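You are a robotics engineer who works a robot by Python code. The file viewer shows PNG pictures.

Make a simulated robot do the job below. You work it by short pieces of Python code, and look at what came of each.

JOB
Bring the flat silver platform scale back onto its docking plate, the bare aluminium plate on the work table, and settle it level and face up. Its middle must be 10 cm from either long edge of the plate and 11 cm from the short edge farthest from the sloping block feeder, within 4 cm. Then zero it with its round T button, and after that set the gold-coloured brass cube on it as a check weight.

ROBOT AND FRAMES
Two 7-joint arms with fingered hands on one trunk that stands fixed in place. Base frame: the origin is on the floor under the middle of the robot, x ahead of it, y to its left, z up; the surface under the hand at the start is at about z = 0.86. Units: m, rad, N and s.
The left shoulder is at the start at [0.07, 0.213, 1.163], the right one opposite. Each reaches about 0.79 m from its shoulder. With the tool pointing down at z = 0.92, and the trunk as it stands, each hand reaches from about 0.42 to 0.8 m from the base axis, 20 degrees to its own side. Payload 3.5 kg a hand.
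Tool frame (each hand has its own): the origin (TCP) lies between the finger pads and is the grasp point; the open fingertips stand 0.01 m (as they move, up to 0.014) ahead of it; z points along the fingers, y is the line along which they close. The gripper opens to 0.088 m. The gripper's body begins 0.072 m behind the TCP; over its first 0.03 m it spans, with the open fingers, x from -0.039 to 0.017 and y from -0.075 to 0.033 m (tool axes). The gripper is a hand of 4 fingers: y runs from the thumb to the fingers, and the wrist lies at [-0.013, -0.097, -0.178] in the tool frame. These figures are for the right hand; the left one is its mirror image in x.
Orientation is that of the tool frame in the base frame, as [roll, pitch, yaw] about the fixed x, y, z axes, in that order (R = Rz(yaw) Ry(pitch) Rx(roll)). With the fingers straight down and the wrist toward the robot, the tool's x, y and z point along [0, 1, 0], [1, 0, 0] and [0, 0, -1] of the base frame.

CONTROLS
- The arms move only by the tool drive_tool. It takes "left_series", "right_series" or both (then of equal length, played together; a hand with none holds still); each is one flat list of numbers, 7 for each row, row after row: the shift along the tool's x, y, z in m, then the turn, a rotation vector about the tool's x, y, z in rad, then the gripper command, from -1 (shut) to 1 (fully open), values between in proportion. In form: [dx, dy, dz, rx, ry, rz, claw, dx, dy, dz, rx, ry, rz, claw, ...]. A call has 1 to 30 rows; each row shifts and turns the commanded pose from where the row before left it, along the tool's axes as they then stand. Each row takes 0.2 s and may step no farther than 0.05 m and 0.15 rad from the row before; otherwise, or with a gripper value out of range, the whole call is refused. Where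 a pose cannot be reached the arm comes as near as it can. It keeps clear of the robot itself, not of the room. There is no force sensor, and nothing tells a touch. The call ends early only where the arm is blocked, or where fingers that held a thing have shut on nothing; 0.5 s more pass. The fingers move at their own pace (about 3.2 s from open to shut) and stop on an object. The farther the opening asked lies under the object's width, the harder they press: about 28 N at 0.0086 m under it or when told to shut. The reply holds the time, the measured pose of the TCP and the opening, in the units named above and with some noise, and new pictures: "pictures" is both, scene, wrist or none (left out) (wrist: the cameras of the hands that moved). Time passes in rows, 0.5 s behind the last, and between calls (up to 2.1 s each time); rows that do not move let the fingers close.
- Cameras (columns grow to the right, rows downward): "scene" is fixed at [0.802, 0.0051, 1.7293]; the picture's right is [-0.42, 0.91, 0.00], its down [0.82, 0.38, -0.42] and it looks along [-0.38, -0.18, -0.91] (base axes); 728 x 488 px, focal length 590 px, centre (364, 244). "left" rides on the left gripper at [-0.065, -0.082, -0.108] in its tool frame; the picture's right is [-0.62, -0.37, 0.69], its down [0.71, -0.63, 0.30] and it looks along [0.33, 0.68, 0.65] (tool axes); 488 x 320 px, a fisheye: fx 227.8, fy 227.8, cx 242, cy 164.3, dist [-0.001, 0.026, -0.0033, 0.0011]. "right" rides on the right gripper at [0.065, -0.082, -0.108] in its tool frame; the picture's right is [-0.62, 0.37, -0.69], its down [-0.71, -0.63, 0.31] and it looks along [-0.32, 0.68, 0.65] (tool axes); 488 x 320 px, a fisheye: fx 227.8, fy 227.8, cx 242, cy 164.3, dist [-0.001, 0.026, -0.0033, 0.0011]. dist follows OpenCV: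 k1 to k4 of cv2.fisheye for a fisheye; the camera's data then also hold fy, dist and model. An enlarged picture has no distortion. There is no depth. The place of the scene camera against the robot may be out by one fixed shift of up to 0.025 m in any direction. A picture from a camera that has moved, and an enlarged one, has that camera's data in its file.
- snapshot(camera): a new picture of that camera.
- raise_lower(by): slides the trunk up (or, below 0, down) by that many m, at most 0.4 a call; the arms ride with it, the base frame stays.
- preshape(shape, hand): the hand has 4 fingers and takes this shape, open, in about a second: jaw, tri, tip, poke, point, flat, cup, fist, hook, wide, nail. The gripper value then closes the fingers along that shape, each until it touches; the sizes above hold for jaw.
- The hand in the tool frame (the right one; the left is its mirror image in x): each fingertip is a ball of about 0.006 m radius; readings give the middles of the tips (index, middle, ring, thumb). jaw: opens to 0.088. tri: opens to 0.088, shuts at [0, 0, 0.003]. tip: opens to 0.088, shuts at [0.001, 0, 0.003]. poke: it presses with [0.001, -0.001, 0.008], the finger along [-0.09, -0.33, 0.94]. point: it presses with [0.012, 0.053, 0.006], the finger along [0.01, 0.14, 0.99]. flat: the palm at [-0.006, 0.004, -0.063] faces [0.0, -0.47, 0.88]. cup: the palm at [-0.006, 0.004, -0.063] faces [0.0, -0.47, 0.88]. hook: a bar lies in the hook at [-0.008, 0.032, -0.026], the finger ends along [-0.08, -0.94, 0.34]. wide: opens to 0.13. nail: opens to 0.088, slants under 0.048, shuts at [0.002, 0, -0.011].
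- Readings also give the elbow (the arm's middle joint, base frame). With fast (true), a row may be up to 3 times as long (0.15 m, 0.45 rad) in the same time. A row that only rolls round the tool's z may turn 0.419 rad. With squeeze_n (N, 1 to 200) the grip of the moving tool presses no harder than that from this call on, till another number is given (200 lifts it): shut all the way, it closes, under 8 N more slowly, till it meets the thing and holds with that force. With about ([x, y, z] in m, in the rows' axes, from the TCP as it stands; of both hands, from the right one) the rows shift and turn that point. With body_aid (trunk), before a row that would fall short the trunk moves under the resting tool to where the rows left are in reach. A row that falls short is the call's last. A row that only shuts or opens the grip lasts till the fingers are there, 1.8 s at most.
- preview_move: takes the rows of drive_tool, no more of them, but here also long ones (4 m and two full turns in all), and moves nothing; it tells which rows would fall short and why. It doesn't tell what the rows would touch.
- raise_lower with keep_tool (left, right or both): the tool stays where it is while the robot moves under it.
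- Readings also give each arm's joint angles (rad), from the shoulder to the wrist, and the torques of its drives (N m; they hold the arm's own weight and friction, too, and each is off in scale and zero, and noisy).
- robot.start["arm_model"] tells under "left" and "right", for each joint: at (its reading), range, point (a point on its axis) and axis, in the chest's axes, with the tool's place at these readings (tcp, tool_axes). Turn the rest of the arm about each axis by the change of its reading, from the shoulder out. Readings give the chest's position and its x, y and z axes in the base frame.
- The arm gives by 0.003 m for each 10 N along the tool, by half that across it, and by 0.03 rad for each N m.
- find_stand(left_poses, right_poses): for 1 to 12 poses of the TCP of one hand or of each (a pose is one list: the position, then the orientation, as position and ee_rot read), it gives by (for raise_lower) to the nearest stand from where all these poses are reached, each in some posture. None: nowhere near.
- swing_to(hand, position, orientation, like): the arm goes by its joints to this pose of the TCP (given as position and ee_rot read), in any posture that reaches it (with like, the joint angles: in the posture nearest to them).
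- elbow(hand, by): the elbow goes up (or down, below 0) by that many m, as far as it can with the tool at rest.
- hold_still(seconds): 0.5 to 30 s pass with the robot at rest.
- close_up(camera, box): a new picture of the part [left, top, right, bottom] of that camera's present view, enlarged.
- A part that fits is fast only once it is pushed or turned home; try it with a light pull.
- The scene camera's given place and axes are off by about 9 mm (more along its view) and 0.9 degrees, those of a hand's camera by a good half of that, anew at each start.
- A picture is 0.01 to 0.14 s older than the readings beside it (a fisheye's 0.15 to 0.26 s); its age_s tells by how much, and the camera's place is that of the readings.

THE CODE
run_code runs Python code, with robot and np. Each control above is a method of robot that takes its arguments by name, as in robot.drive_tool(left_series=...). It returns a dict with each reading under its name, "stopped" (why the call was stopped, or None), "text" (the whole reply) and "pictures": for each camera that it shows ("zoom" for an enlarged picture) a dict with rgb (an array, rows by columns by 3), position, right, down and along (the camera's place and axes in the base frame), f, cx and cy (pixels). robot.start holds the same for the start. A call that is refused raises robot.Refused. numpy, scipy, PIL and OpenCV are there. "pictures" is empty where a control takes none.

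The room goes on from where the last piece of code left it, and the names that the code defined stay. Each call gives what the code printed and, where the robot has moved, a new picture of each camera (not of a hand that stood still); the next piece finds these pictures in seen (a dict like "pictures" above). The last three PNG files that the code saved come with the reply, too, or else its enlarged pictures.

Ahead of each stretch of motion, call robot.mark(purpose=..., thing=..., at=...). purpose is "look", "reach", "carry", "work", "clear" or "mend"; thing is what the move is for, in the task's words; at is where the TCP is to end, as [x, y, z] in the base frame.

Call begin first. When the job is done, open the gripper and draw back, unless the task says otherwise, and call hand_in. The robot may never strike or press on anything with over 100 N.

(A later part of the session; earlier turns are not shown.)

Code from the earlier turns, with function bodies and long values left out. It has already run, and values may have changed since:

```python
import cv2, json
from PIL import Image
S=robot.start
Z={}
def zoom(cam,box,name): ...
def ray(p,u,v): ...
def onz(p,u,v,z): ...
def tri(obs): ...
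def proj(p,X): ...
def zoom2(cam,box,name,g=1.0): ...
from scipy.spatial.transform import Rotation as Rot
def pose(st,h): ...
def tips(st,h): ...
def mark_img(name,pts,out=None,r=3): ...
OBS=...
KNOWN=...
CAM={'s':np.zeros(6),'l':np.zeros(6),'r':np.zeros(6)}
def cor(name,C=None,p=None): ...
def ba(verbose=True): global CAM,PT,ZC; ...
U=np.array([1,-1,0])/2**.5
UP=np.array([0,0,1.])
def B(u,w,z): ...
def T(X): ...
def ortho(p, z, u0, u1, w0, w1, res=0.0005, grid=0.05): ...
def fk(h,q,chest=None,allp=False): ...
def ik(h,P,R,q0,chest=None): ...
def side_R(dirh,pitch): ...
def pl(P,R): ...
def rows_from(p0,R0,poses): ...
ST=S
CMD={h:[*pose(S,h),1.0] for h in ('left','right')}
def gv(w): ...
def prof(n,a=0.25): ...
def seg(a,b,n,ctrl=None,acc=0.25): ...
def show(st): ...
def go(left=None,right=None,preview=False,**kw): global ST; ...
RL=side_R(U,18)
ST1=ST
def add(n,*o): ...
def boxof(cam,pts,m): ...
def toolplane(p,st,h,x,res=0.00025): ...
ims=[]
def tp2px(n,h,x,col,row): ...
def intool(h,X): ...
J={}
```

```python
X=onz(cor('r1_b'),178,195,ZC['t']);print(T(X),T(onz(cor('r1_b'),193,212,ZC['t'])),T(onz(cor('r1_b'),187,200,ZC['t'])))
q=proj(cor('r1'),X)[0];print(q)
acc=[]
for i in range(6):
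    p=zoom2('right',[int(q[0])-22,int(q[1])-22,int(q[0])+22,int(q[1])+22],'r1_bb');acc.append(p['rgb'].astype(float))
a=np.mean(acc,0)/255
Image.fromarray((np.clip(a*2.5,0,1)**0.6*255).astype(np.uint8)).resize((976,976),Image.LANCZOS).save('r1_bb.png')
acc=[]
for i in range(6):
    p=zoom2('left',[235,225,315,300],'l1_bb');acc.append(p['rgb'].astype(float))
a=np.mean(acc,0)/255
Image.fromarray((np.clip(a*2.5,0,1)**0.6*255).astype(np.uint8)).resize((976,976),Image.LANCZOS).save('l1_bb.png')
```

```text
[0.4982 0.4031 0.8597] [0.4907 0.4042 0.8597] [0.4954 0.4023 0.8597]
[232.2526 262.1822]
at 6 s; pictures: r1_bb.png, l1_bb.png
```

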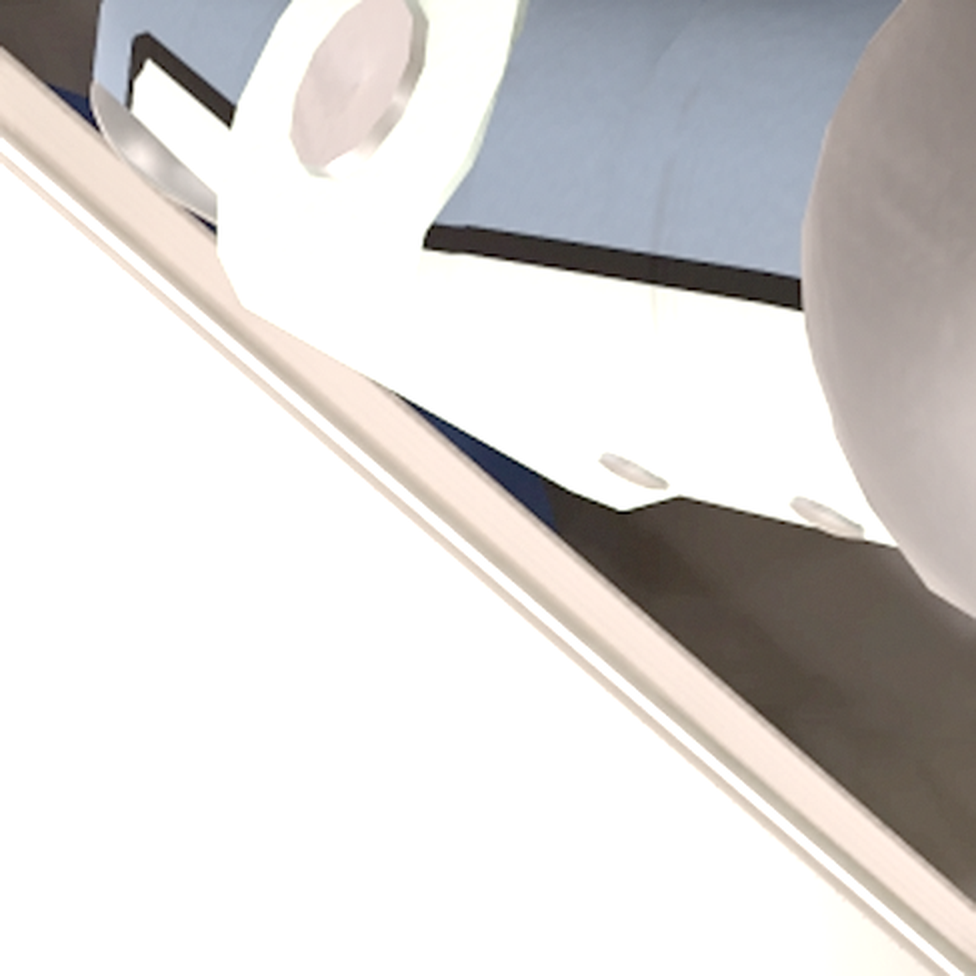

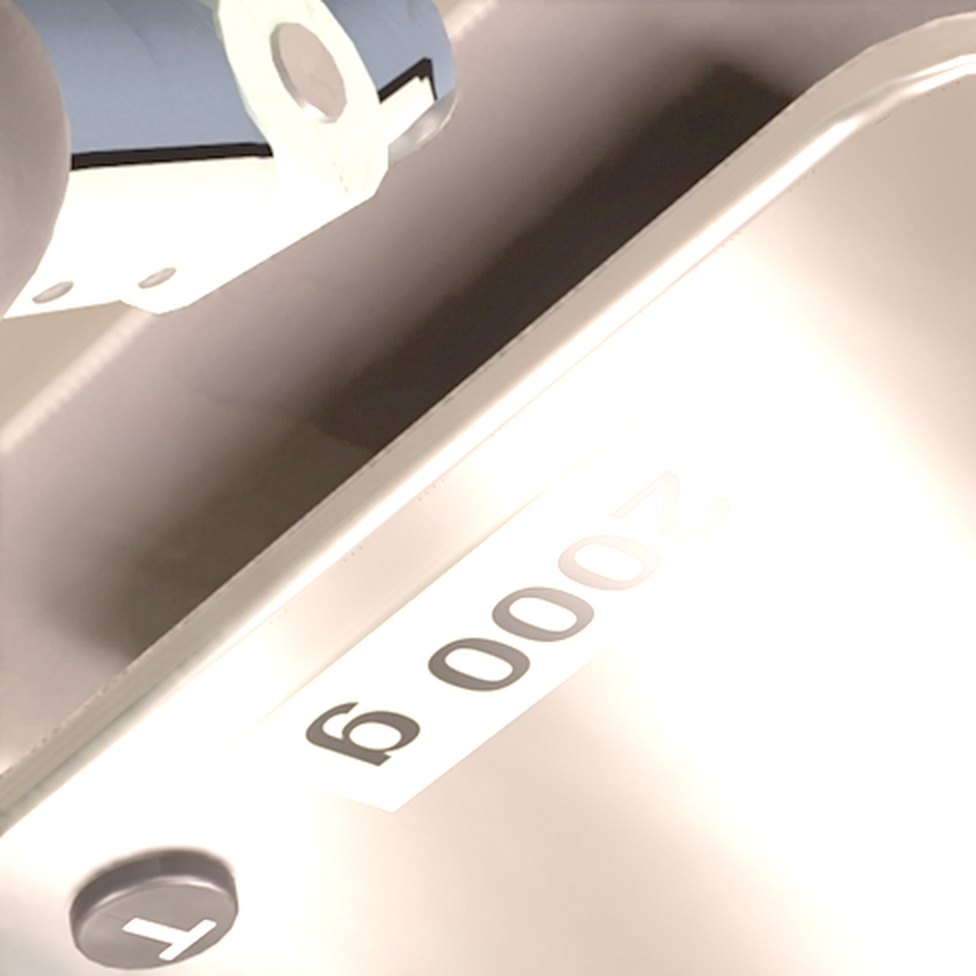

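```python
pL2=B(0.335,0.515,0.78)
L=seg(CMD['left'],(pL2,RL,CMD['left'][2]),8,acc=0.4)
r=go(L,preview=True)
if r['text'].startswith('every row'):
    robot.mark(purpose='look',thing='underside of the platform scale',at=[float(v) for v in pL2])
    go(L)
    ST2=ST
    zoom2('left',[150,120,370,290],'l2_sc',0.55)
    Image.open('l2_sc.png').resize((976,976),Image.LANCZOS).save('l2_sc.png')
```

```text
left_series 8 max step 0.021883116010576797 2.612981765851558e-16
every row is in reach
left fingertips at the last pose, as now bent (base frame): [[0.602, 0.134, 0.762], [0.592, 0.125, 0.76], [0.58, 0.117, 0.761], [0.607, 0.123, 0.8]]
t 7.6 stopped None chest [0.0044, -0.0009, 1.1623]
left uwz [0.334  0.5153 0.7814] err [-0.001   0.0003  0.0014] rot err [-0.001  -0.0011  0.0028] w 0.03
   q [1.374, 0.654, 1.183, 1.424, 0.431, 0.068, 1.513] tau [13.48, 1.26, 4.87, 0.6, -0.94, 0.15, -0.03] elbow [0.3134, 0.3734, 1.1019]
   tips [[-0.0044, 0.0192, 0.0027], [0.009, 0.0203, 0.0032], [0.0231, 0.0207, 0.0006], [0.0002, -0.0206, 0.0021]]
right uwz [0.609  0.2886 0.9262] err [ 0.     -0.0014  0.0012] rot err [-0.004  -0.0007  0.0008] w 0.0296
   q [1.777, 0.836, 1.096, 1.435, 0.649, -0.257, 1.515] tau [13.58, -0.98, 6.48, -1.32, -0.89, -0.02, -0.05] elbow [0.283, -0.4175, 1.1959]
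   tips [[0.0047, 0.0182, 0.003], [-0.0099, 0.02, 0.0028], [-0.023, 0.0203, -0.0001], [0.0004, -0.0201, 0.0019]]
at 8 s; pictures: scene, left, l2_sc.png
```

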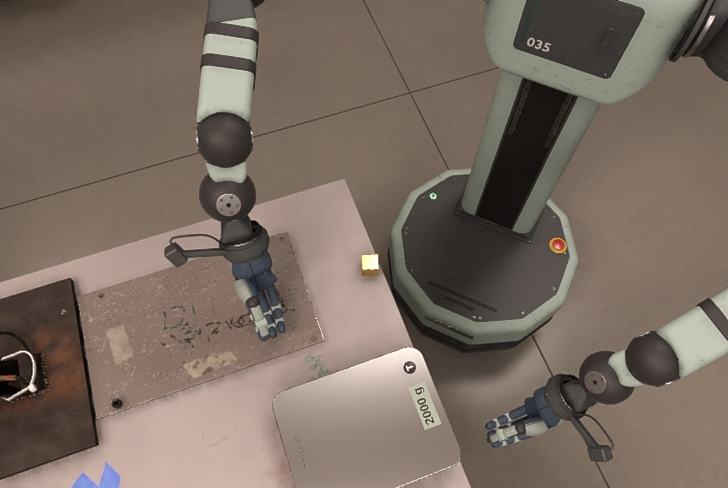

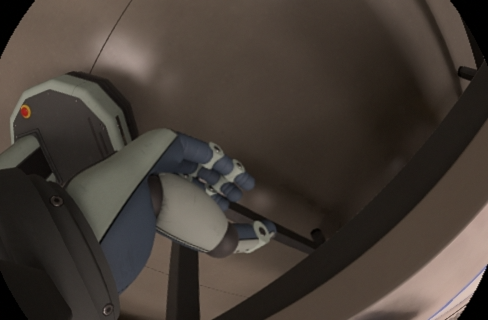

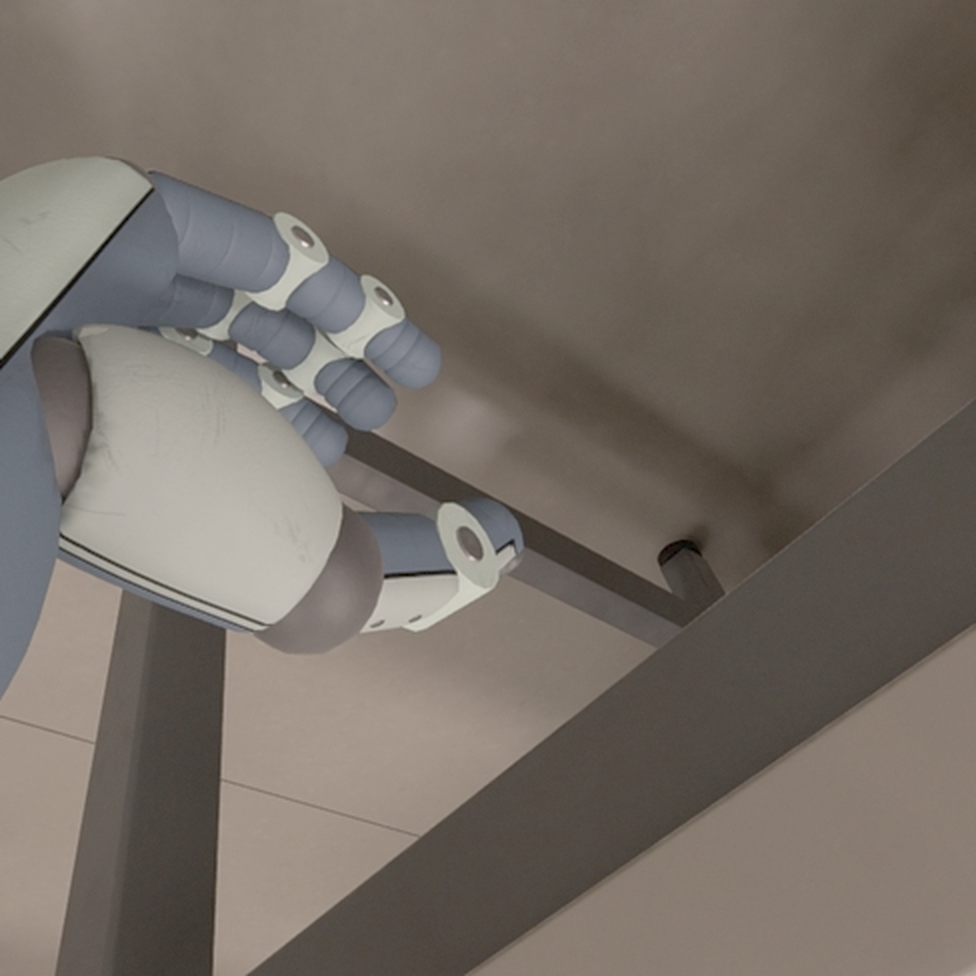

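```python
Z['l2']=seen['left']
print(proj(cor('l2'),[B(0.41,0.535,0.897),B(0.41,0.367,0.897),B(0.52,0.452,0.87),B(0.63,0.535,0.897)]),T(cor('l2')['position']))
def virt(p,target,f=1200,size=(1100,500),g=0.6):
    o=p['position'];z=target-o;z/=np.linalg.norm(z);x=np.cross(z,UP);x/=np.linalg.norm(x);y=np.cross(z,x)
    cc,rr=np.meshgrid(np.arange(size[0])-size[0]/2,np.arange(size[1])-size[1]/2)
    X=o+z+cc[...,None]/f*x+rr[...,None]/f*y
    q=proj(p,X.reshape(-1,3)).reshape(*cc.shape,2).astype(np.float32)
    im=cv2.remap(p['rgb'],q[...,0],q[...,1],cv2.INTER_CUBIC)
    return dict(position=o,right=x,down=y,along=z,f=f,cx=size[0]/2,cy=size[1]/2,rgb=((im/255)**g*255).astype(np.uint8))
p=zoom2('left',[300,295,445,320],'l2_sc',0.55);print(p['f'],p['cx'],p['cy'])
V=virt(cor('l2_sc'),B(0.5,0.46,0.88));Image.fromarray(V['rgb']).save('v.png')
```

```text
[[397.2388 352.5187]
 [228.7572 406.2222]
 [350.7071 352.981 ]
 [441.0354 330.3825]] [0.2513 0.5845 0.9014]
399.5 -117.2 -120.1
at 8 s; pictures: l2_sc.png, v.png
```

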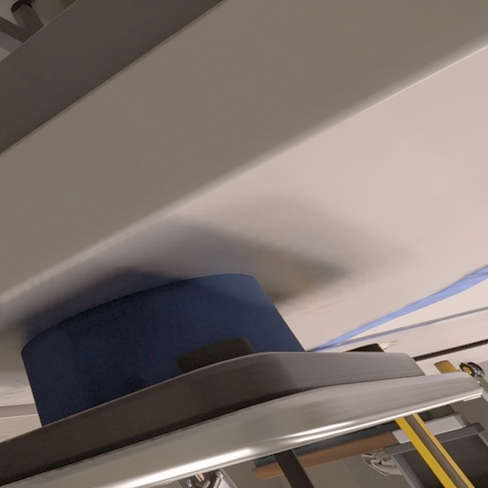

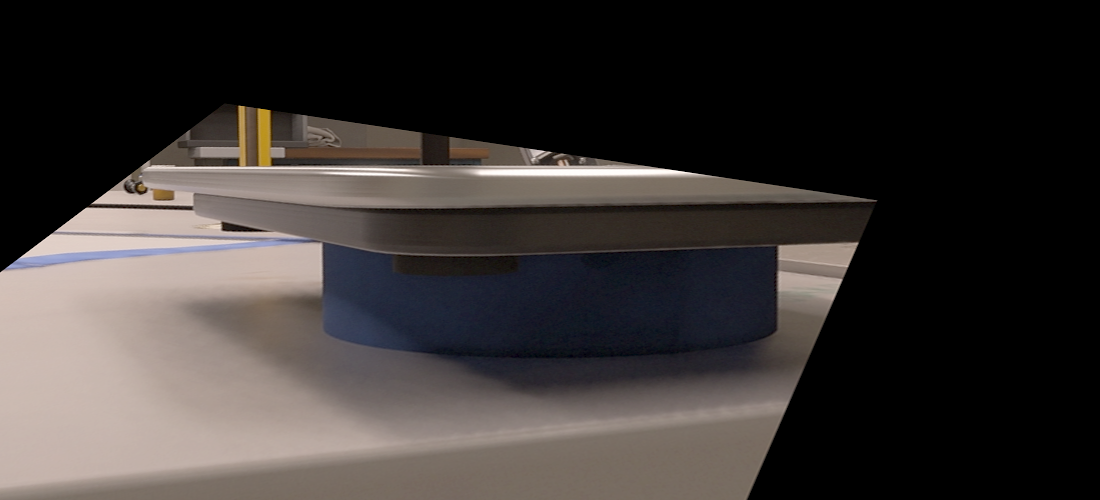

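```python
# refit with fingertip balls seen in the cameras
KNOWN+= [('s1_rh',tips(ST1,'right')[2],443,362,4),('s1_rh',tips(ST1,'right')[1],396,390,4),('s1_lh',tips(ST1,'left')[2],150,248,4),
         ('r1_lh',tips(ST1,'left')[0],170,432,4),('r1_lh',tips(ST1,'left')[1],212,422,4),('r1_lh',tips(ST1,'left')[2],258,423,4)]
for a,X,u,v,s in KNOWN: print(a,proj(cor(a),X)[0],u,v,Z[a]['f'])
SC=dict(u0=0.411,u1=0.6295,w0=0.367,w1=0.5355,top=0.9005)
def tiploc(h,a):
    sx=1 if h=='right' else -1
    return np.array([[sx*0.0044,a-0.0008,0.0026],[-sx*0.009,a,0.003],[-sx*0.0232,a,0.0002],[sx*0.0005,-a,0.0013]])
def vpose(h,a,yaw,lean,off,zc,sc=None):
    # thumb and index ball centres 'off' outside their edges at height zc
    sc=sc or SC;t=tiploc(h,a);R0=np.array([[0,1,0],[1,0,0],[0,0,-1.]]).T
    R=Rot.from_rotvec(np.radians(lean)*np.array([-1 if h=='left' else 1,0,0])).as_matrix()@R0
    d=R@(t[0]-t[3]);R=Rot.from_rotvec([0,np.arctan2(d[2],d[0]),0]).as_matrix()@R
    R=Rot.from_rotvec([0,0,np.radians(yaw)]).as_matrix()@R
    i=T(R@t[0]);th=T(R@t[3])
    if h=='left': P=B(sc['u0']-off-th[0],sc['w1']+off-i[1],zc-i[2])
    else: P=B(sc['u1']+off-i[0],sc['w0']-off-th[1],zc-i[2])
    return P,R
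D=B(0.5325+0.11-0.520,0.210-0.451,-0.018)
for yaw,lean in ((-10,0),(-10,12),(-5,12),(0,12),(-15,14)):
    PL,RL_=vpose('left',0.04,yaw,lean,0.005,0.8915)
    print(yaw,lean,'tips',T(PL+tiploc('left',0.04)@RL_.T).ravel())
    for dz in (0,-0.1):
        for P in (PL,PL+D):
            q,e1,e2=ik('left',P,RL_,np.array([1.8,0.1,1.2,1.2,1.0,-0.3,0]),chest=np.array(S['chest position'])+[0,0,dz]);print('   ',dz,q,round(e1,4),round(e2,3))
    print('   ',robot.find_stand(left_poses=[pl(PL,RL_),pl(PL+D,RL_)])['text'])
for yaw in (-10,-20):
    PR,RR_=vpose('right',0.04,yaw,0,0.005,0.8915);print('right tips',T(PR+tiploc('right',0.04)@RR_.T).ravel())
    for dz in (0,-0.1):
        for P in (PR,PR+D):
            q,e1,e2=ik('right',P,RR_,np.array([1.8,0.4,1.2,1.2,1.0,-0.3,0]),chest=np.array(S['chest position'])+[0,0,dz]);print('   ',dz,q,round(e1,4),round(e2,3))
    print('   ',robot.find_stand(right_poses=[pl(PR,RR_),pl(PR+D,RR_)])['text'])
```

```text
s_rh [321.5161 420.2894] 321 421 2619.2
s_rh [275.2861 406.9187] 273 405 2619.2
s_rh [502.5041 122.0843] 503 122 2619.2
s_lh [179.8832 317.2242] 180 320 3201.3
s_lh [253.5193 350.2132] 255 352 3201.3
s1_rh [444.2256 359.1529] 443 362 3389.6
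s1_rh [397.0256 387.5959] 396 390 3389.6
s1_lh [146.7026 237.4708] 150 248 3601.4
r1_lh [181.559  438.1375] 170 432 1327.7
r1_lh [219.7692 426.1759] 212 422 1327.7
r1_lh [266.6958 425.4468] 258 423 1327.7
-10 0 tips [0.4731 0.5405 0.8915 0.4661 0.5519 0.8911 0.4579 0.5635 0.8939 0.406  0.4983 0.8915]
    0 [ 1.7849  0.06    0.8162  0.9893  0.6006 -0.0429 -0.6029] 0.0 0.0
    0 [ 1.1205 -0.4014  2.1828  0.6737  0.4648  1.0733 -1.8256] 0.0092 0.047
    -0.1 [ 1.9762  0.0767  0.8784  1.0196  0.7362 -0.1721 -0.6144] 0.0 0.0
    -0.1 [ 1.3026 -0.4014  2.3358  0.7284  0.8138  1.1725 -1.5972] 0.0111 0.071
    by: None
-10 12 tips [0.4732 0.5405 0.8915 0.4664 0.5516 0.8883 0.4581 0.5635 0.8881 0.406  0.4984 0.8915]
    0 [ 1.735   0.1865  0.9074  0.9994  0.4878 -0.1173 -0.6196] 0.0 0.0
    0 [ 1.3015 -0.4014  1.9548  0.4846  0.7435  0.6554 -1.3242] 0.0002 0.001
    -0.1 [ 1.9263  0.2048  0.9674  1.0396  0.642  -0.2264 -0.6072] 0.0 0.0
    -0.1 [ 1.4434 -0.4014  2.2277  0.5397  0.9496  0.8341 -1.3231] 0.0003 0.002
    by: -0.1
-5 12 tips [0.4693 0.5405 0.8915 0.4616 0.551  0.8883 0.4523 0.5621 0.8881 0.406  0.4927 0.8915]
    0 [ 1.7483  0.1858  0.9178  1.0507  0.5363 -0.0369 -0.5305] 0.0 0.0
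    0 [ 1.2744 -0.4014  1.9831  0.5336  0.7321  0.7695 -1.2683] 0.0002 0.001
    -0.1 [ 1.9378  0.2047  0.9843  1.0871  0.6933 -0.1503 -0.5206] 0.0 0.0
    -0.1 [ 1.372  -0.4014  2.3113  0.6306  0.912   1.0125 -1.3204] 0.0009 0.006
    by: -0.1
0 12 tips [0.4649 0.5405 0.8915 0.4563 0.5503 0.8883 0.446  0.5605 0.8881 0.406  0.4874 0.8915]
    0 [ 1.7593  0.1788  0.9267  1.0909  0.5893  0.0332 -0.4367] 0.0 0.0
    0 [ 1.2189 -0.4014  2.0587  0.5935  0.6768  0.9222 -1.2894] 0.0002 0.001
    -0.1 [ 1.9478  0.1981  0.9975  1.1244  0.747  -0.0847 -0.4295] 0.0 0.0
    -0.1 [ 1.3325 -0.4014  2.3252  0.6971  0.9022  1.118  -1.2537] 0.0024 0.016
    by: None
-15 14 tips [0.4766 0.5405 0.8915 0.4709 0.5521 0.8879 0.4637 0.5646 0.8872 0.406  0.5044 0.8915]
    0 [ 1.7069  0.1944  0.909   0.9265  0.4274 -0.2298 -0.7032] 0.0 0.0
    0 [ 1.3637 -0.4014  1.7949  0.4225  0.7728  0.4102 -1.2475] 0.0002 0.001
    -0.1 [ 1.9018  0.2135  0.9592  0.9758  0.5778 -0.3301 -0.6849] 0.0 0.0
    -0.1 [ 1.7695 -0.4014  1.2184  0.6213  0.8518 -0.0951 -0.5621] 0.0005 0.003
    by: -0.1
right tips [0.6345 0.4106 0.8915 0.6428 0.4001 0.8911 0.651  0.3885 0.8939 0.5719 0.362  0.8915]
    0 [ 1.7574  0.1357  0.8159  0.8903  0.744  -0.0052 -0.4598] 0.0 0.0
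    0 [ 1.8696  0.8742  0.7652  1.2885  0.5288  0.0669 -0.8973] 0.0 0.0
    -0.1 [ 1.9507  0.14    0.8469  0.9152  0.8771 -0.1321 -0.4871] 0.0 0.0
    -0.1 [ 2.0907  0.8977  0.8298  1.3224  0.7773 -0.0087 -0.9312] 0.0 0.0
    by: -0.1
right tips [0.6345 0.399  0.8915 0.6409 0.3872 0.8911 0.6469 0.3743 0.8939 0.5644 0.362  0.8915]
    0 [ 1.7508  0.0835  0.8273  0.861   0.8718  0.0316 -0.2993] 0.0 0.0
    0 [ 1.8834  0.8581  0.7716  1.3391  0.63    0.1833 -0.7086] 0.0 0.0
    -0.1 [ 1.9459  0.0851  0.8513  0.8842  0.9964 -0.1    -0.3361] 0.0 0.0
    -0.1 [ 2.0984  0.8822  0.8437  1.37    0.874   0.1021 -0.7426] 0.0 0.0
    by: -0.1
at 8 s; pictures: scene
```

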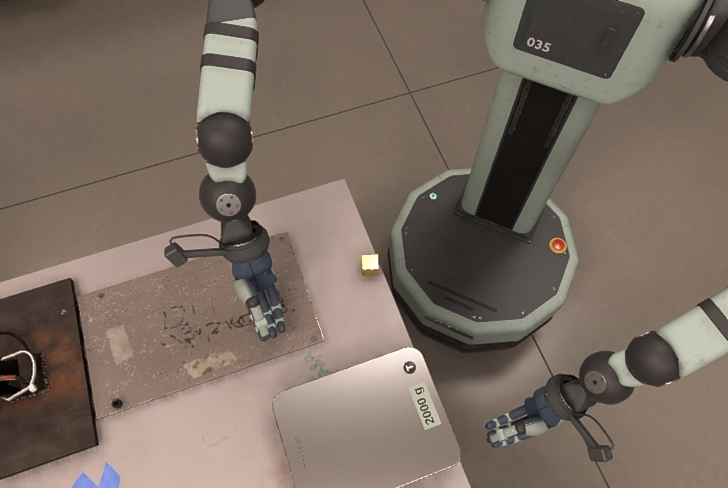

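```python
ba(False);print(CAM,ZC)
for n in ['T','d1','d2','d3','d4','pNL','pNR','c1','c3']: print(n,T(PT[n]))
print('l2 cam',T(cor('l2')['position']))
D=B(0.638-0.520,0.211-0.451,-0.018)
for a,yaw,lean in ((0.035,-10,18),(0.035,-5,18),(0.035,-15,18),(0.035,-10,15)):
    PL,RL_=vpose('left',a,yaw,lean,0.005,0.8915)
    print(a,yaw,lean,'tips',T(PL+tiploc('left',a)@RL_.T).ravel())
    for dz in (0,-0.05,-0.1):
        ch=np.array(S['chest position'])+[0,0,dz]
        q,_,_=ik('left',PL,RL_,np.array([1.8,0.1,1.2,1.2,1.0,-0.3,0]),chest=ch)
        for P in (PL+D,PL+D+0.01*U,PL+D+0.02*U):
            q,e1,e2=ik('left',P,RL_,q,chest=ch);print('   ',dz,q,round(e1,4),round(e2,3))
    PR,RR_=vpose('right',0.038,-10,3,0.005,0.8915)
    ways=[0.03*UP,0*UP,0.015*UP,D/2+0.02*UP,D+0.02*UP,D,D+0.01*U,D+0.02*U]
    r=go([(PL+w,RL_,0.4) for w in ways],[(PR+w,RR_,0.4) for w in ways],preview=True)
```

```text
{'s': array([-0.0037,  0.0035,  0.0112,  0.0176,  0.0008, -0.0048]), 'l': array([-0.0016, -0.0004, -0.0123,  0.0062, -0.0004, -0.0021]), 'r': array([-0.0005, -0.0037,  0.0029, -0.0079, -0.0014,  0.0017])} {'c': np.float64(0.8859695977350187), 'p': np.float64(0.8644187879235441), 's': np.float64(0.9011780284768429), 't': np.float64(0.8611622987345567)}
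T [0.4335 0.3954 0.9026]
d1 [0.4455 0.4206 0.9016]
d2 [0.422  0.421  0.9011]
d3 [0.422  0.4809 0.901 ]
d4 [0.4461 0.481  0.9011]
pNL [0.5326 0.307  0.8645]
pNR [0.5314 0.1125 0.8644]
c1 [0.4353 0.2034 0.886 ]
c3 [0.4194 0.2338 0.886 ]
l2 cam [0.2498 0.5849 0.9028]
0.035 -10 18 tips [0.465  0.5405 0.8915 0.4585 0.5513 0.887  0.4502 0.5631 0.8853 0.406  0.5042 0.8915]
    0 [ 1.6081 -0.3439  1.0472  0.7696  0.6431  0.049  -0.3566] 0.0 0.0
    0 [ 1.5702 -0.4014  1.0518  0.6293  0.6521  0.0002 -0.4128] 0.0 0.0
    0 [ 1.2755 -0.4014  2.0543  0.4179  0.6639  0.5845 -1.4303] 0.0002 0.001
    -0.05 [ 1.7317 -0.3197  1.0894  0.8449  0.7087  0.0071 -0.3078] 0.0 0.0
    -0.05 [ 1.7099 -0.3752  1.0653  0.7287  0.7032 -0.0482 -0.3318] 0.0 0.0
    -0.05 [ 1.4518 -0.4014  1.8614  0.436   0.847   0.4349 -1.1175] 0.0002 0.001
    -0.1 [ 1.8456 -0.3123  1.1188  0.8689  0.7643 -0.0661 -0.2737] 0.0 0.0
    -0.1 [ 1.8261 -0.3675  1.0917  0.7566  0.7572 -0.1197 -0.2968] 0.0 0.0
    -0.1 [ 1.7114 -0.4014  1.349   0.561   0.8794  0.0111 -0.5863] 0.0016 0.009
left_series 8 max step 0.17397563794501006 2.4734149577470053
right_series 8 max step 0.13402238618977055 2.351259500331704
every row is in reach
left fingertips at the last pose, as now bent (base frame): [[0.623, -0.211, 0.874], [0.627, -0.198, 0.87], [0.63, -0.184, 0.869], [0.585, -0.199, 0.874]]
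right fingertips at the last pose, as now bent (base frame): [[0.646, -0.424, 0.874], [0.645, -0.438, 0.874], [0.642, -0.451, 0.876], [0.607, -0.422, 0.874]]
0.035 -5 18 tips [0.4617 0.5405 0.8915 0.4542 0.5507 0.887  0.4449 0.5617 0.8853 0.406  0.4992 0.8915]
    0 [ 1.6114 -0.3636  1.062   0.782   0.7023  0.1126 -0.2704] 0.0 0.0
    0 [ 1.5345 -0.4014  1.1919  0.6213  0.7451  0.142  -0.4491] 0.0 0.0
    0 [ 1.3036 -0.4014  1.9151  0.4599  0.7033  0.5881 -1.197 ] 0.0001 0.001
    -0.05 [ 1.7368 -0.3416  1.1029  0.8546  0.769   0.0641 -0.2197] 0.0 0.0
    -0.05 [ 1.7155 -0.3956  1.0799  0.7399  0.762   0.0116 -0.2481] 0.0 0.0
    -0.05 [ 1.4631 -0.4014  1.7975  0.4897  0.8704  0.4787 -0.9546] 0.0001 0.001
    -0.1 [ 1.8524 -0.3351  1.1324  0.8771  0.8248 -0.0136 -0.1873] 0.0 0.0
    -0.1 [ 1.8334 -0.3891  1.106   0.7658  0.8166 -0.0649 -0.2146] 0.0 0.0
    -0.1 [ 1.5166 -0.4014  2.0135  0.4904  0.9557  0.6078 -1.0463] 0.0002 0.001
left_series 8 max step 0.17275694953711504 2.4058575120950616
right_series 8 max step 0.13402238618977055 2.351259500331704
every row is in reach
left fingertips at the last pose, as now bent (base frame): [[0.621, -0.21, 0.874], [0.624, -0.197, 0.87], [0.625, -0.182, 0.869], [0.581, -0.201, 0.874]]
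right fingertips at the last pose, as now bent (base frame): [[0.646, -0.424, 0.874], [0.645, -0.438, 0.874], [0.642, -0.451, 0.876], [0.607, -0.422, 0.874]]
0.035 -15 18 tips [0.468  0.5405 0.8915 0.4624 0.5518 0.887  0.4552 0.5643 0.8853 0.406  0.5095 0.8915]
    0 [ 1.6022 -0.3324  1.027   0.7414  0.5871 -0.0275 -0.4387] 0.0 0.0
    0 [ 1.5717 -0.3982  0.9947  0.6008  0.5834 -0.0985 -0.4577] 0.0 0.0
    0 [ 1.1951 -0.4014  2.3414  0.4264  0.5677  0.6893 -1.821 ] 0.0007 0.003
    -0.05 [ 1.7253 -0.3055  1.0704  0.8214  0.6508 -0.0627 -0.392 ] 0.0 0.0
    -0.05 [ 1.702  -0.3637  1.0434  0.7008  0.6461 -0.1223 -0.4113] 0.0 0.0
    -0.05 [ 1.6192 -0.4014  1.2119  0.5346  0.73   -0.0718 -0.6224] 0.0019 0.01
    -0.1 [ 1.8381 -0.2971  1.0988  0.8478  0.7048 -0.1317 -0.3561] 0.0 0.0
    -0.1 [ 1.8174 -0.3545  1.0692  0.7323  0.6982 -0.189  -0.3747] 0.0 0.0
    -0.1 [ 1.7708 -0.4014  1.1086  0.6003  0.7306 -0.2034 -0.4617] 0.0014 0.007
left_series 8 max step 0.1751313923466141 2.5414959836164743
right_series 8 max step 0.13402238618977055 2.351259500331704
left hand would fall short: row 8 (row 8: joint 2 at its end (1 is at the shoulder); short by 0.005 m and 0.0 rad; the last pose is in reach with the trunk moved by -0.05 m; with body_aid the robot looks for a place from which the rows are in reach)
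left fingertips at the last pose, as now bent (base frame): [[0.625, -0.212, 0.875], [0.631, -0.199, 0.87], [0.635, -0.185, 0.869], [0.588, -0.196, 0.874]]
right fingertips at the last pose, as now bent (base frame): [[0.646, -0.424, 0.874], [0.645, -0.438, 0.874], [0.642, -0.451, 0.876], [0.607, -0.422, 0.874]]
0.035 -10 15 tips [0.465  0.5405 0.8915 0.4583 0.5515 0.8876 0.4501 0.5633 0.8867 0.406  0.5042 0.8915]
    0 [ 1.6158 -0.3939  1.0131  0.7171  0.6805  0.0258 -0.3571] 0.0 0.0
    0 [ 1.3974 -0.4014  1.6499  0.4644  0.7889  0.3761 -1.0156] 0.0001 0.001
    0 [ 1.1681 -0.4014  2.2775  0.5149  0.5285  0.8121 -1.7335] 0.0013 0.006
    -0.05 [ 1.7427 -0.3689  1.0577  0.7948  0.7433 -0.0182 -0.3122] 0.0 0.0
    -0.05 [ 1.6062 -0.4014  1.3603  0.5728  0.8651  0.1299 -0.6531] 0.0001 0.001
    -0.05 [ 1.3012 -0.4014  2.2682  0.5116  0.7176  0.8183 -1.5484] 0.0003 0.002
    -0.1 [ 1.8582 -0.3621  1.086   0.8174  0.7956 -0.0955 -0.2826] 0.0 0.0
    -0.1 [ 1.7189 -0.4014  1.3877  0.5833  0.9434  0.0694 -0.6176] 0.0004 0.002
    -0.1 [ 1.3726 -0.4014  2.3765  0.5471  0.8189  0.9035 -1.5178] 0.0014 0.008
left_series 8 max step 0.17411520918163115 2.503052276770395
right_series 8 max step 0.13402238618977055 2.351259500331704
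left hand would fall short: row 8 (row 8: joint 2 at its end (1 is at the shoulder); short by 0.008 m and 0.0 rad; the last pose is in reach with the trunk moved by -0.05 m; with body_aid the robot looks for a place from which the rows are in reach)
left fingertips at the last pose, as now bent (base frame): [[0.623, -0.211, 0.874], [0.627, -0.198, 0.871], [0.63, -0.184, 0.87], [0.585, -0.199, 0.874]]
right fingertips at the last pose, as now bent (base frame): [[0.646, -0.424, 0.874], [0.645, -0.438, 0.874], [0.642, -0.451, 0.876], [0.607, -0.422, 0.874]]
at 8 s; pictures: scene
```

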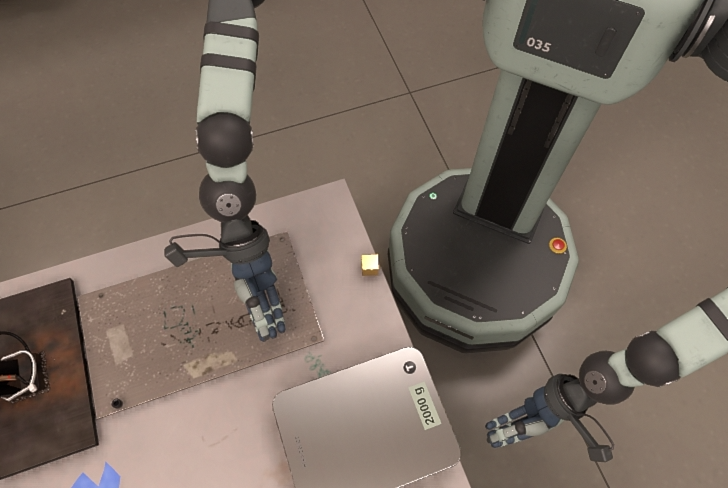

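```python
SC=dict(u0=0.4108,u1=0.6293,w0=0.3668,w1=0.535,top=0.901)
def handpts(h,g):
    a=(g+1)/2*0.044+0.006;sx=1 if h=='right' else -1
    P=[[x,y,z] for x in (-0.036,0.016) for y,z in ((a+0.008,0.006),(min(0.062,a+0.026),-0.028),(0.035,-0.075),(-0.075,-0.1))]+[[x,-a-0.008,0.006] for x in (-.008,.008)]+[[0,-a-0.018,-0.013]]+[[0.065+dx,-0.082+dy,-0.108+dz] for dx in(-.025,.025) for dy in(-.025,.025) for dz in(-.025,.025)]
    return np.array(P)*[sx,1,1]
def boxd(X,lo,hi): return np.linalg.norm(np.maximum(0,np.maximum(np.array(lo)-X,X-np.array(hi))),axis=-1)
def clear(h,ps,boxes):
    return [round(float(min(boxd(T(P+handpts(h,g)@R.T),*b).min() for P,R,g in ps)),4) for b in boxes]
TB=([0.41,0.046,0.7],[1.5,1.8,0.865]);SB=([0.41,0.366,0.88],[0.63,0.536,0.905])
GP={'left':(0.035,-7,18),'right':(0.038,-10,3)}
def grip(h,off,zc,sc=None):
    a,yaw,lean=GP[h];a2=a+(off-0.005)*0.707
    P,R=vpose(h,a2,yaw,lean,off,zc,sc);return [P,R,gv(2*a2-0.012)]
zc=SC['top']-0.009
hl=grip('left',0.014,zc+0.075);hr=grip('right',0.014,zc+0.075)
L=seg(CMD['left'],hl,21,ctrl=[B(0.325,0.53,0.99)],acc=0.2);Rr=seg(CMD['right'],hr,21,ctrl=[B(0.61,0.30,0.98)],acc=0.2)
cl=clear('left',L,[TB,SB])+clear('right',Rr,[TB,SB]);print(cl)
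r=go(L,Rr,preview=True)
if r['text'].startswith('every row') and min(cl)>0.015:
    robot.mark(purpose='reach',thing='platform scale',at=[float(v) for v in grip('right',0.005,zc)[0]])
    go(L,Rr)
    ST=robot.raise_lower(by=-0.06)
    for h in CMD: CMD[h][0]=CMD[h][0]-0.06*UP
    show(ST)
```

```text
[0.0586, 0.0444, 0.0256, 0.0553]
left_series 21 max step 0.01983914688795791 0.13532841665690726
right_series 21 max step 0.007555963165518147 0.13075598152783494
every row is in reach
left fingertips at the last pose, as now bent (base frame): [[0.694, 0.063, 0.968], [0.698, 0.076, 0.963], [0.699, 0.09, 0.962], [0.655, 0.073, 0.967]]
right fingertips at the last pose, as now bent (base frame): [[0.717, -0.163, 0.968], [0.716, -0.177, 0.967], [0.713, -0.191, 0.969], [0.678, -0.161, 0.968]]
t 12.1 stopped None chest [0.0058, 0.0002, 1.1622]
left uwz [0.4272 0.5288 0.9679] err [-0.0016  0.0008 -0.0002] rot err [0.0021 0.0002 0.0005] w 0.0692
   q [1.972, 0.251, 0.763, 1.176, 0.391, -0.225, -0.377] tau [16.54, 0.54, 4.03, -3.54, -0.8, 0.42, 0.11] elbow [0.3469, 0.2665, 1.2557]
   tips [[-0.0054, 0.041, 0.0036], [0.0092, 0.0403, 0.0032], [0.0231, 0.0403, -0.0004], [0.0006, -0.0423, 0.0021]]
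right uwz [0.6109 0.3771 0.9696] err [ 0.0007 -0.0007  0.0008] rot err [-0.0033 -0.0014  0.0029] w 0.0746
   q [2.065, 0.098, 0.456, 1.117, 0.513, -0.222, -0.138] tau [16.32, 0.47, 2.35, -4.53, -0.27, 0.51, -0.01] elbow [0.3412, -0.2281, 1.2778]
   tips [[0.0055, 0.0439, 0.0038], [-0.0085, 0.0446, 0.0028], [-0.023, 0.045, -0.0003], [0.0005, -0.0449, 0.0017]]
t 13.4 stopped None chest [0.005, 0.0001, 1.1024]
left uwz [0.4282 0.5281 0.9095] err [-0.0006  0.0001  0.0014] rot err [ 0.0016 -0.0018 -0.0043] w 0.0693
   q [1.974, 0.253, 0.763, 1.18, 0.391, -0.222, -0.372] tau [15.52, -0.15, 3.51, -4.2, -0.85, 0.37, -0.01] elbow [0.3478, 0.2659, 1.1968]
   tips [[-0.0048, 0.0425, 0.0028], [0.0092, 0.0403, 0.0032], [0.0231, 0.0403, -0.0004], [0.0006, -0.0423, 0.0021]]
right uwz [0.6106 0.3755 0.9119] err [ 0.0004 -0.0022  0.0031] rot err [-0.0013 -0.0004  0.0039] w 0.0746
   q [2.063, 0.106, 0.478, 1.117, 0.531, -0.215, -0.154] tau [15.95, 0.37, 2.43, -4.95, -0.4, 0.48, -0.03] elbow [0.3422, -0.2308, 1.2208]
   tips [[0.0055, 0.0439, 0.0038], [-0.0085, 0.0446, 0.0028], [-0.023, 0.045, -0.0003], [0.0005, -0.0449, 0.0017]]
at 13 s; pictures: scene, right, left
```

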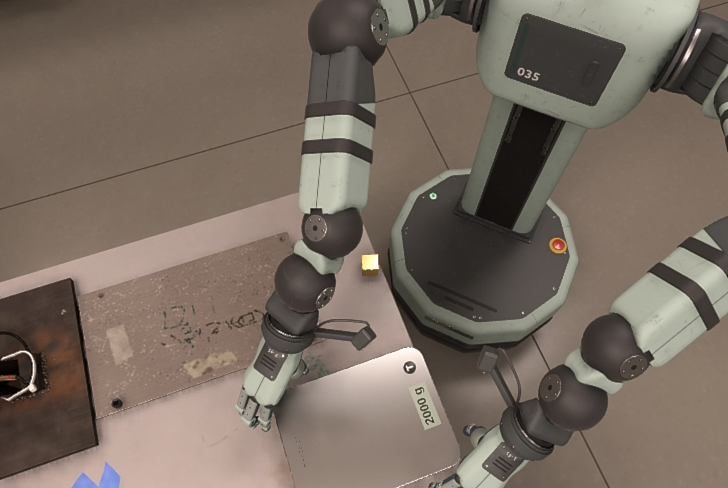

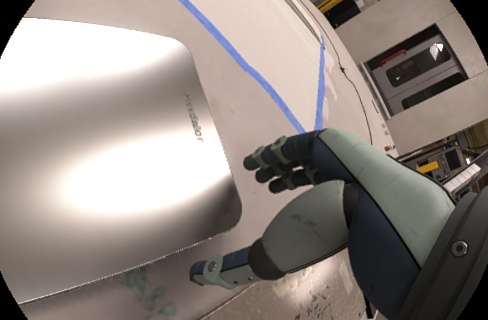

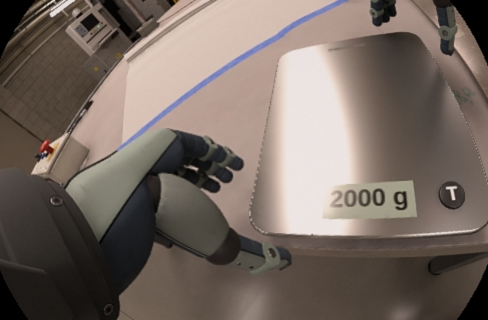

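```python
ST3=ST
def outline(sc,z,r=0.02,inset=0):
    pts=[]
    for (u,w,a0) in ((sc['u1']-r,sc['w1']-r,0),(sc['u0']+r,sc['w1']-r,90),(sc['u0']+r,sc['w0']+r,180),(sc['u1']-r,sc['w0']+r,270)):
        for a in np.radians(np.linspace(a0,a0+90,7)): pts.append(B(u+(r-inset)*np.cos(a),w+(r-inset)*np.sin(a),z))
    pts=np.array(pts+[pts[0]]);return np.vstack([np.linspace(a,b,max(2,int(np.linalg.norm(b-a)/0.004)),endpoint=False) for a,b in zip(pts,pts[1:])])
def overlay(n,st,shift=np.zeros(3),k=2,g=0.7):
    p=cor(n);im=cv2.resize(((p['rgb']/255)**g*255).astype(np.uint8),None,fx=k,fy=k,interpolation=cv2.INTER_CUBIC)
    for z,c in ((SC['top'],(255,0,0)),(SC['top']-0.0057,(0,255,0))):
        X=outline(SC,z)+shift;X=X[(X-p['position'])@p['along']>0.02]
        for u,v in proj(p,X): cv2.circle(im,(int(u*k),int(v*k)),1,c,-1)
    for h in ('left','right'):
        for X in tips(st,h):
            d=X-p['position'];dn=d/np.linalg.norm(d)
            if dn@p['along']<0.1: continue
            a=np.cross(dn,UP);a/=np.linalg.norm(a);b=np.cross(dn,a)
            for u,v in proj(p,[X+0.006*(a*np.cos(t)+b*np.sin(t)) for t in np.linspace(0,6.28,24)]): cv2.circle(im,(int(u*k),int(v*k)),1,(255,255,0),-1)
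    Image.fromarray(im).save(n+'.png');return im
zoom2('left',[190,125,350,285],'l3_a');zoom2('right',[160,130,320,295],'r3_a');zoom2('left',[355,0,475,70],'l3_b')
for n in ('l3_a','r3_a','l3_b'): overlay(n,ST)
for h in CMD: print(h,T(tips(ST,h)))
```

```text
left [[0.465  0.5501 0.9082]
 [0.4551 0.5591 0.9035]
 [0.4462 0.5703 0.9026]
 [0.395  0.5018 0.9074]]
right [[0.6434 0.4053 0.909 ]
 [0.652  0.3942 0.9093]
 [0.6607 0.3823 0.9116]
 [0.5734 0.3504 0.9096]]
at 13 s; pictures: l3_a.png, r3_a.png, l3_b.png
```

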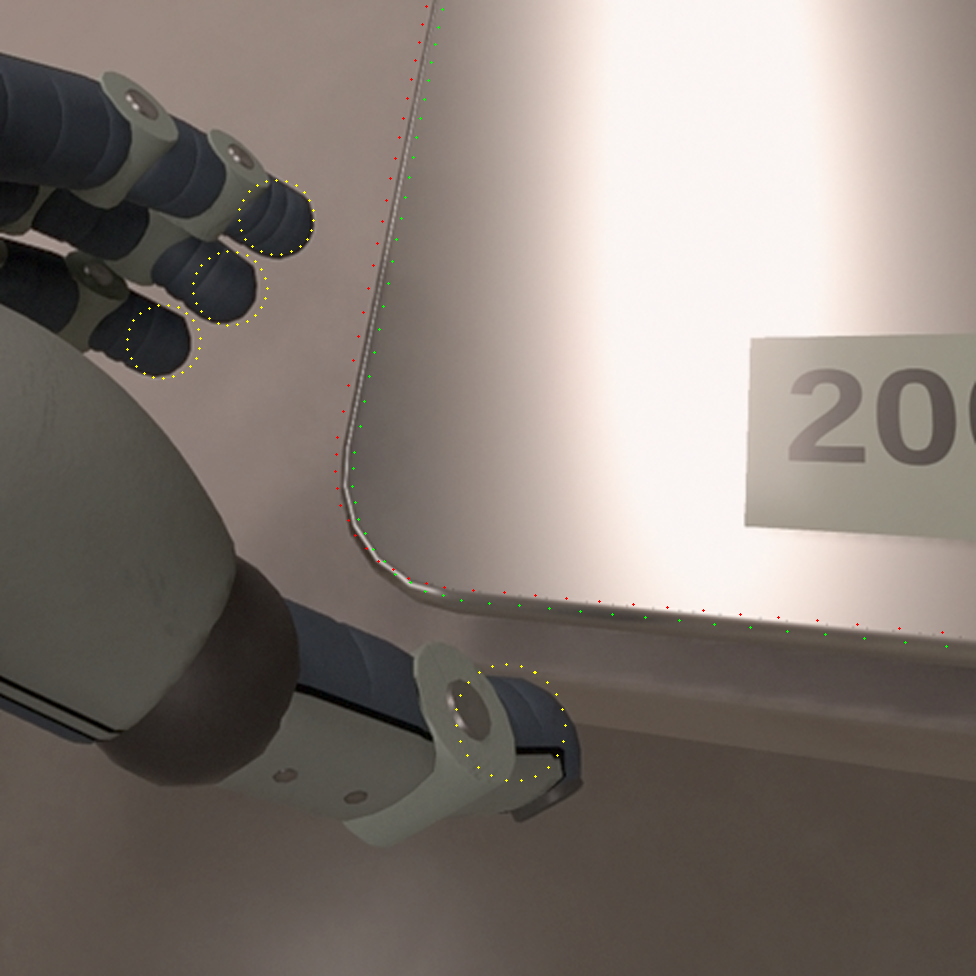

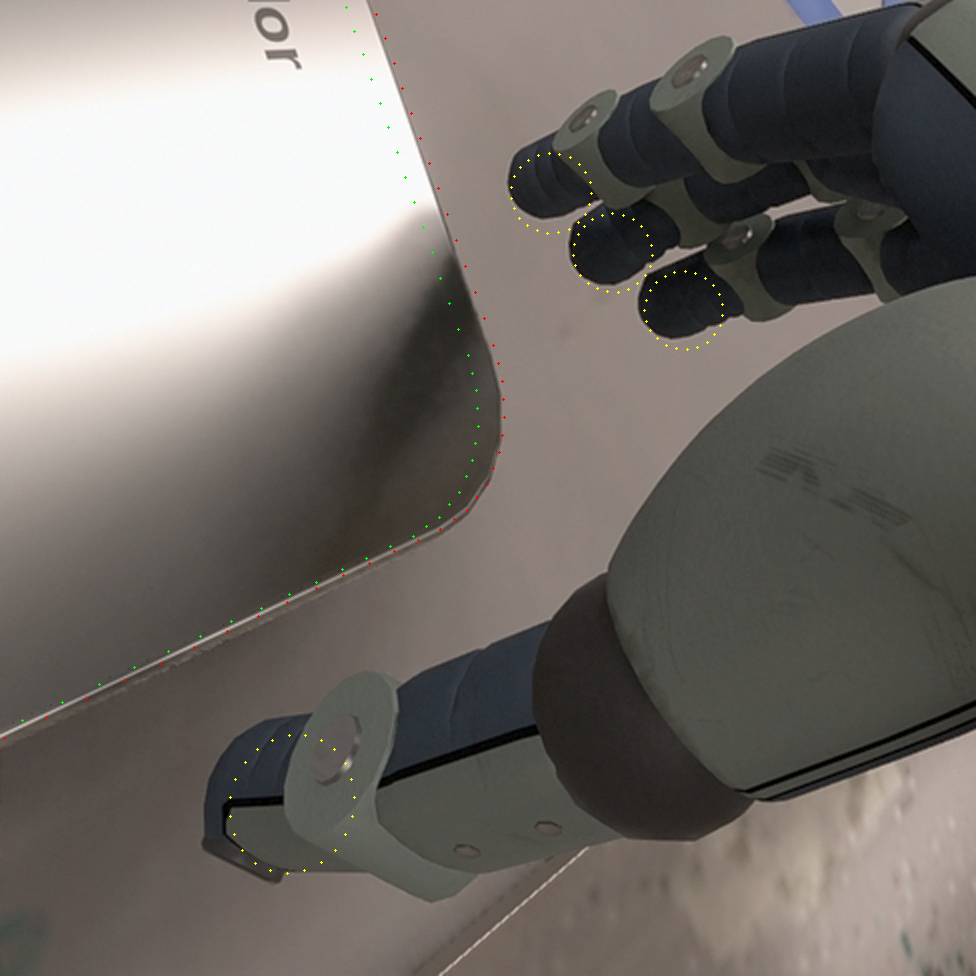

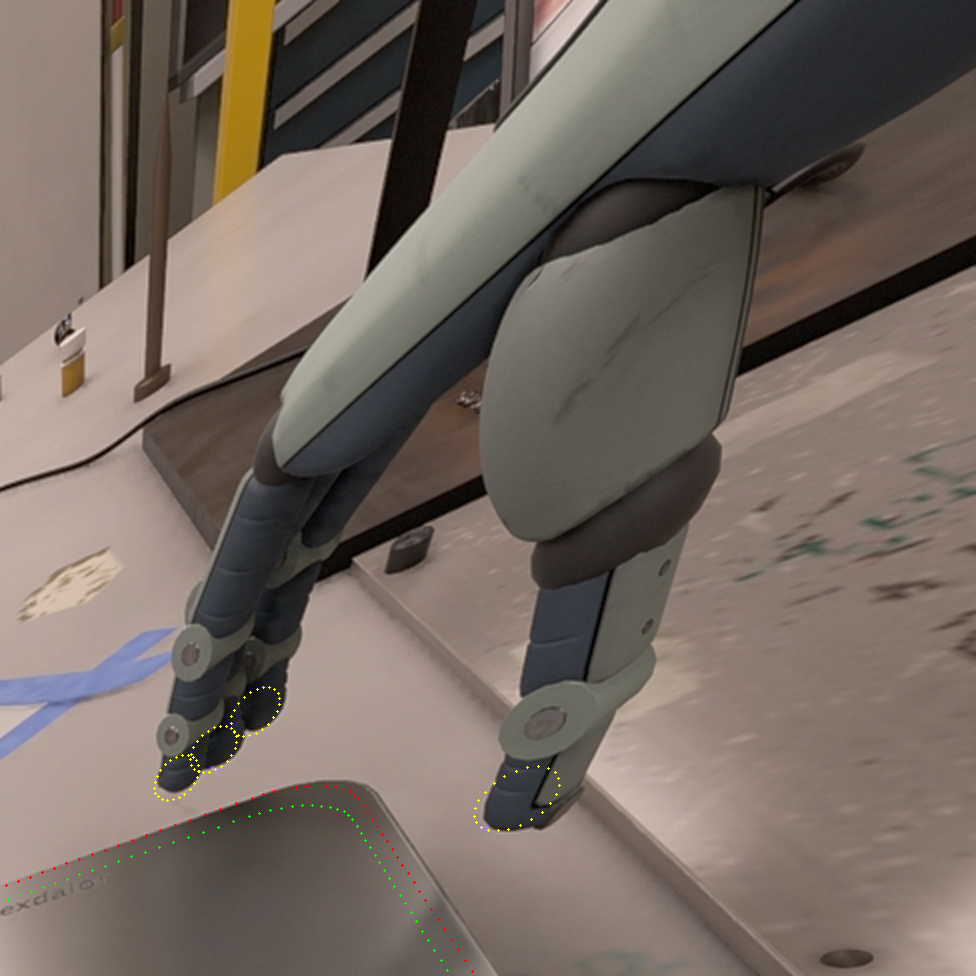

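```python
for h in CMD: CMD[h][0]=pose(ST,h)[0]
SC['top']=0.902;zc=0.893
cen=B((SC['u0']+SC['u1'])/2,(SC['w0']+SC['w1'])/2,zc)
INW={}
paths={}
for h in CMD:
    g=grip(h,0.002,zc);d=cen-g[0];d[2]=0;INW[h]=d/np.linalg.norm(d);g[0]=g[0]+0.0015*INW[h]
    mid=grip(h,0.011,zc)
    paths[h]=seg(CMD[h],mid,4,acc=0.3)+seg(mid,g,5,acc=0.3)
    paths[h].append(paths[h][-1])
robot.mark(purpose='reach',thing='platform scale',at=[float(v) for v in paths['right'][-1][0]])
go(paths['left'],paths['right'])
for h in CMD: print(h,'cmd opening',(CMD[h][2]+1)*0.044,T(tips(ST,h)))
zoom2('left',[190,125,350,285],'l4_a');zoom2('right',[160,130,320,295],'r4_a');zoom2('left',[355,0,475,70],'l4_b')
for n in ('l4_a','r4_a','l4_b'): overlay(n,ST)
```

```text
t 15.9 stopped None chest [0.0045, -0.0, 1.101]
left uwz [0.4315 0.5252 0.8916] err [-0.0039  0.005  -0.0025] rot err [-0.0002  0.0022 -0.0072] w 0.0441
   q [1.939, 0.232, 0.759, 1.168, 0.38, -0.194, -0.363] tau [17.18, -2.34, 7.16, -3.2, -2.62, -0.11, 0.14] elbow [0.3494, 0.262, 1.1861]
   tips [[-0.0038, 0.0279, 0.0032], [0.0095, 0.0285, 0.0031], [0.0233, 0.0259, 0.0], [0.0023, -0.0271, 0.0021]]
right uwz [0.6051 0.3856 0.8913] err [ 0.0011 -0.0002 -0.0035] rot err [ 0.0005 -0.0055  0.007 ] w 0.0544
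   q [2.014, 0.077, 0.476, 1.082, 0.531, -0.197, -0.136] tau [18.25, -3.09, 5.86, -4.62, -2.03, 0.17, 0.17] elbow [0.3492, -0.2227, 1.204]
   tips [[0.0036, 0.0369, 0.0029], [-0.0087, 0.0341, 0.0028], [-0.0234, 0.0292, 0.0004], [-0.0045, -0.0317, 0.0021]]
left cmd opening 0.053758000000000014 [[0.4562 0.539  0.8897]
 [0.4488 0.5493 0.8857]
 [0.438  0.5587 0.8844]
 [0.4093 0.5096 0.8889]]
right cmd opening 0.059758000000000006 [[0.6334 0.4096 0.8891]
 [0.638  0.3979 0.8886]
 [0.6424 0.383  0.8902]
 [0.5815 0.364  0.8885]]
at 16 s; pictures: scene, right, left, l4_a.png, r4_a.png, l4_b.png
```

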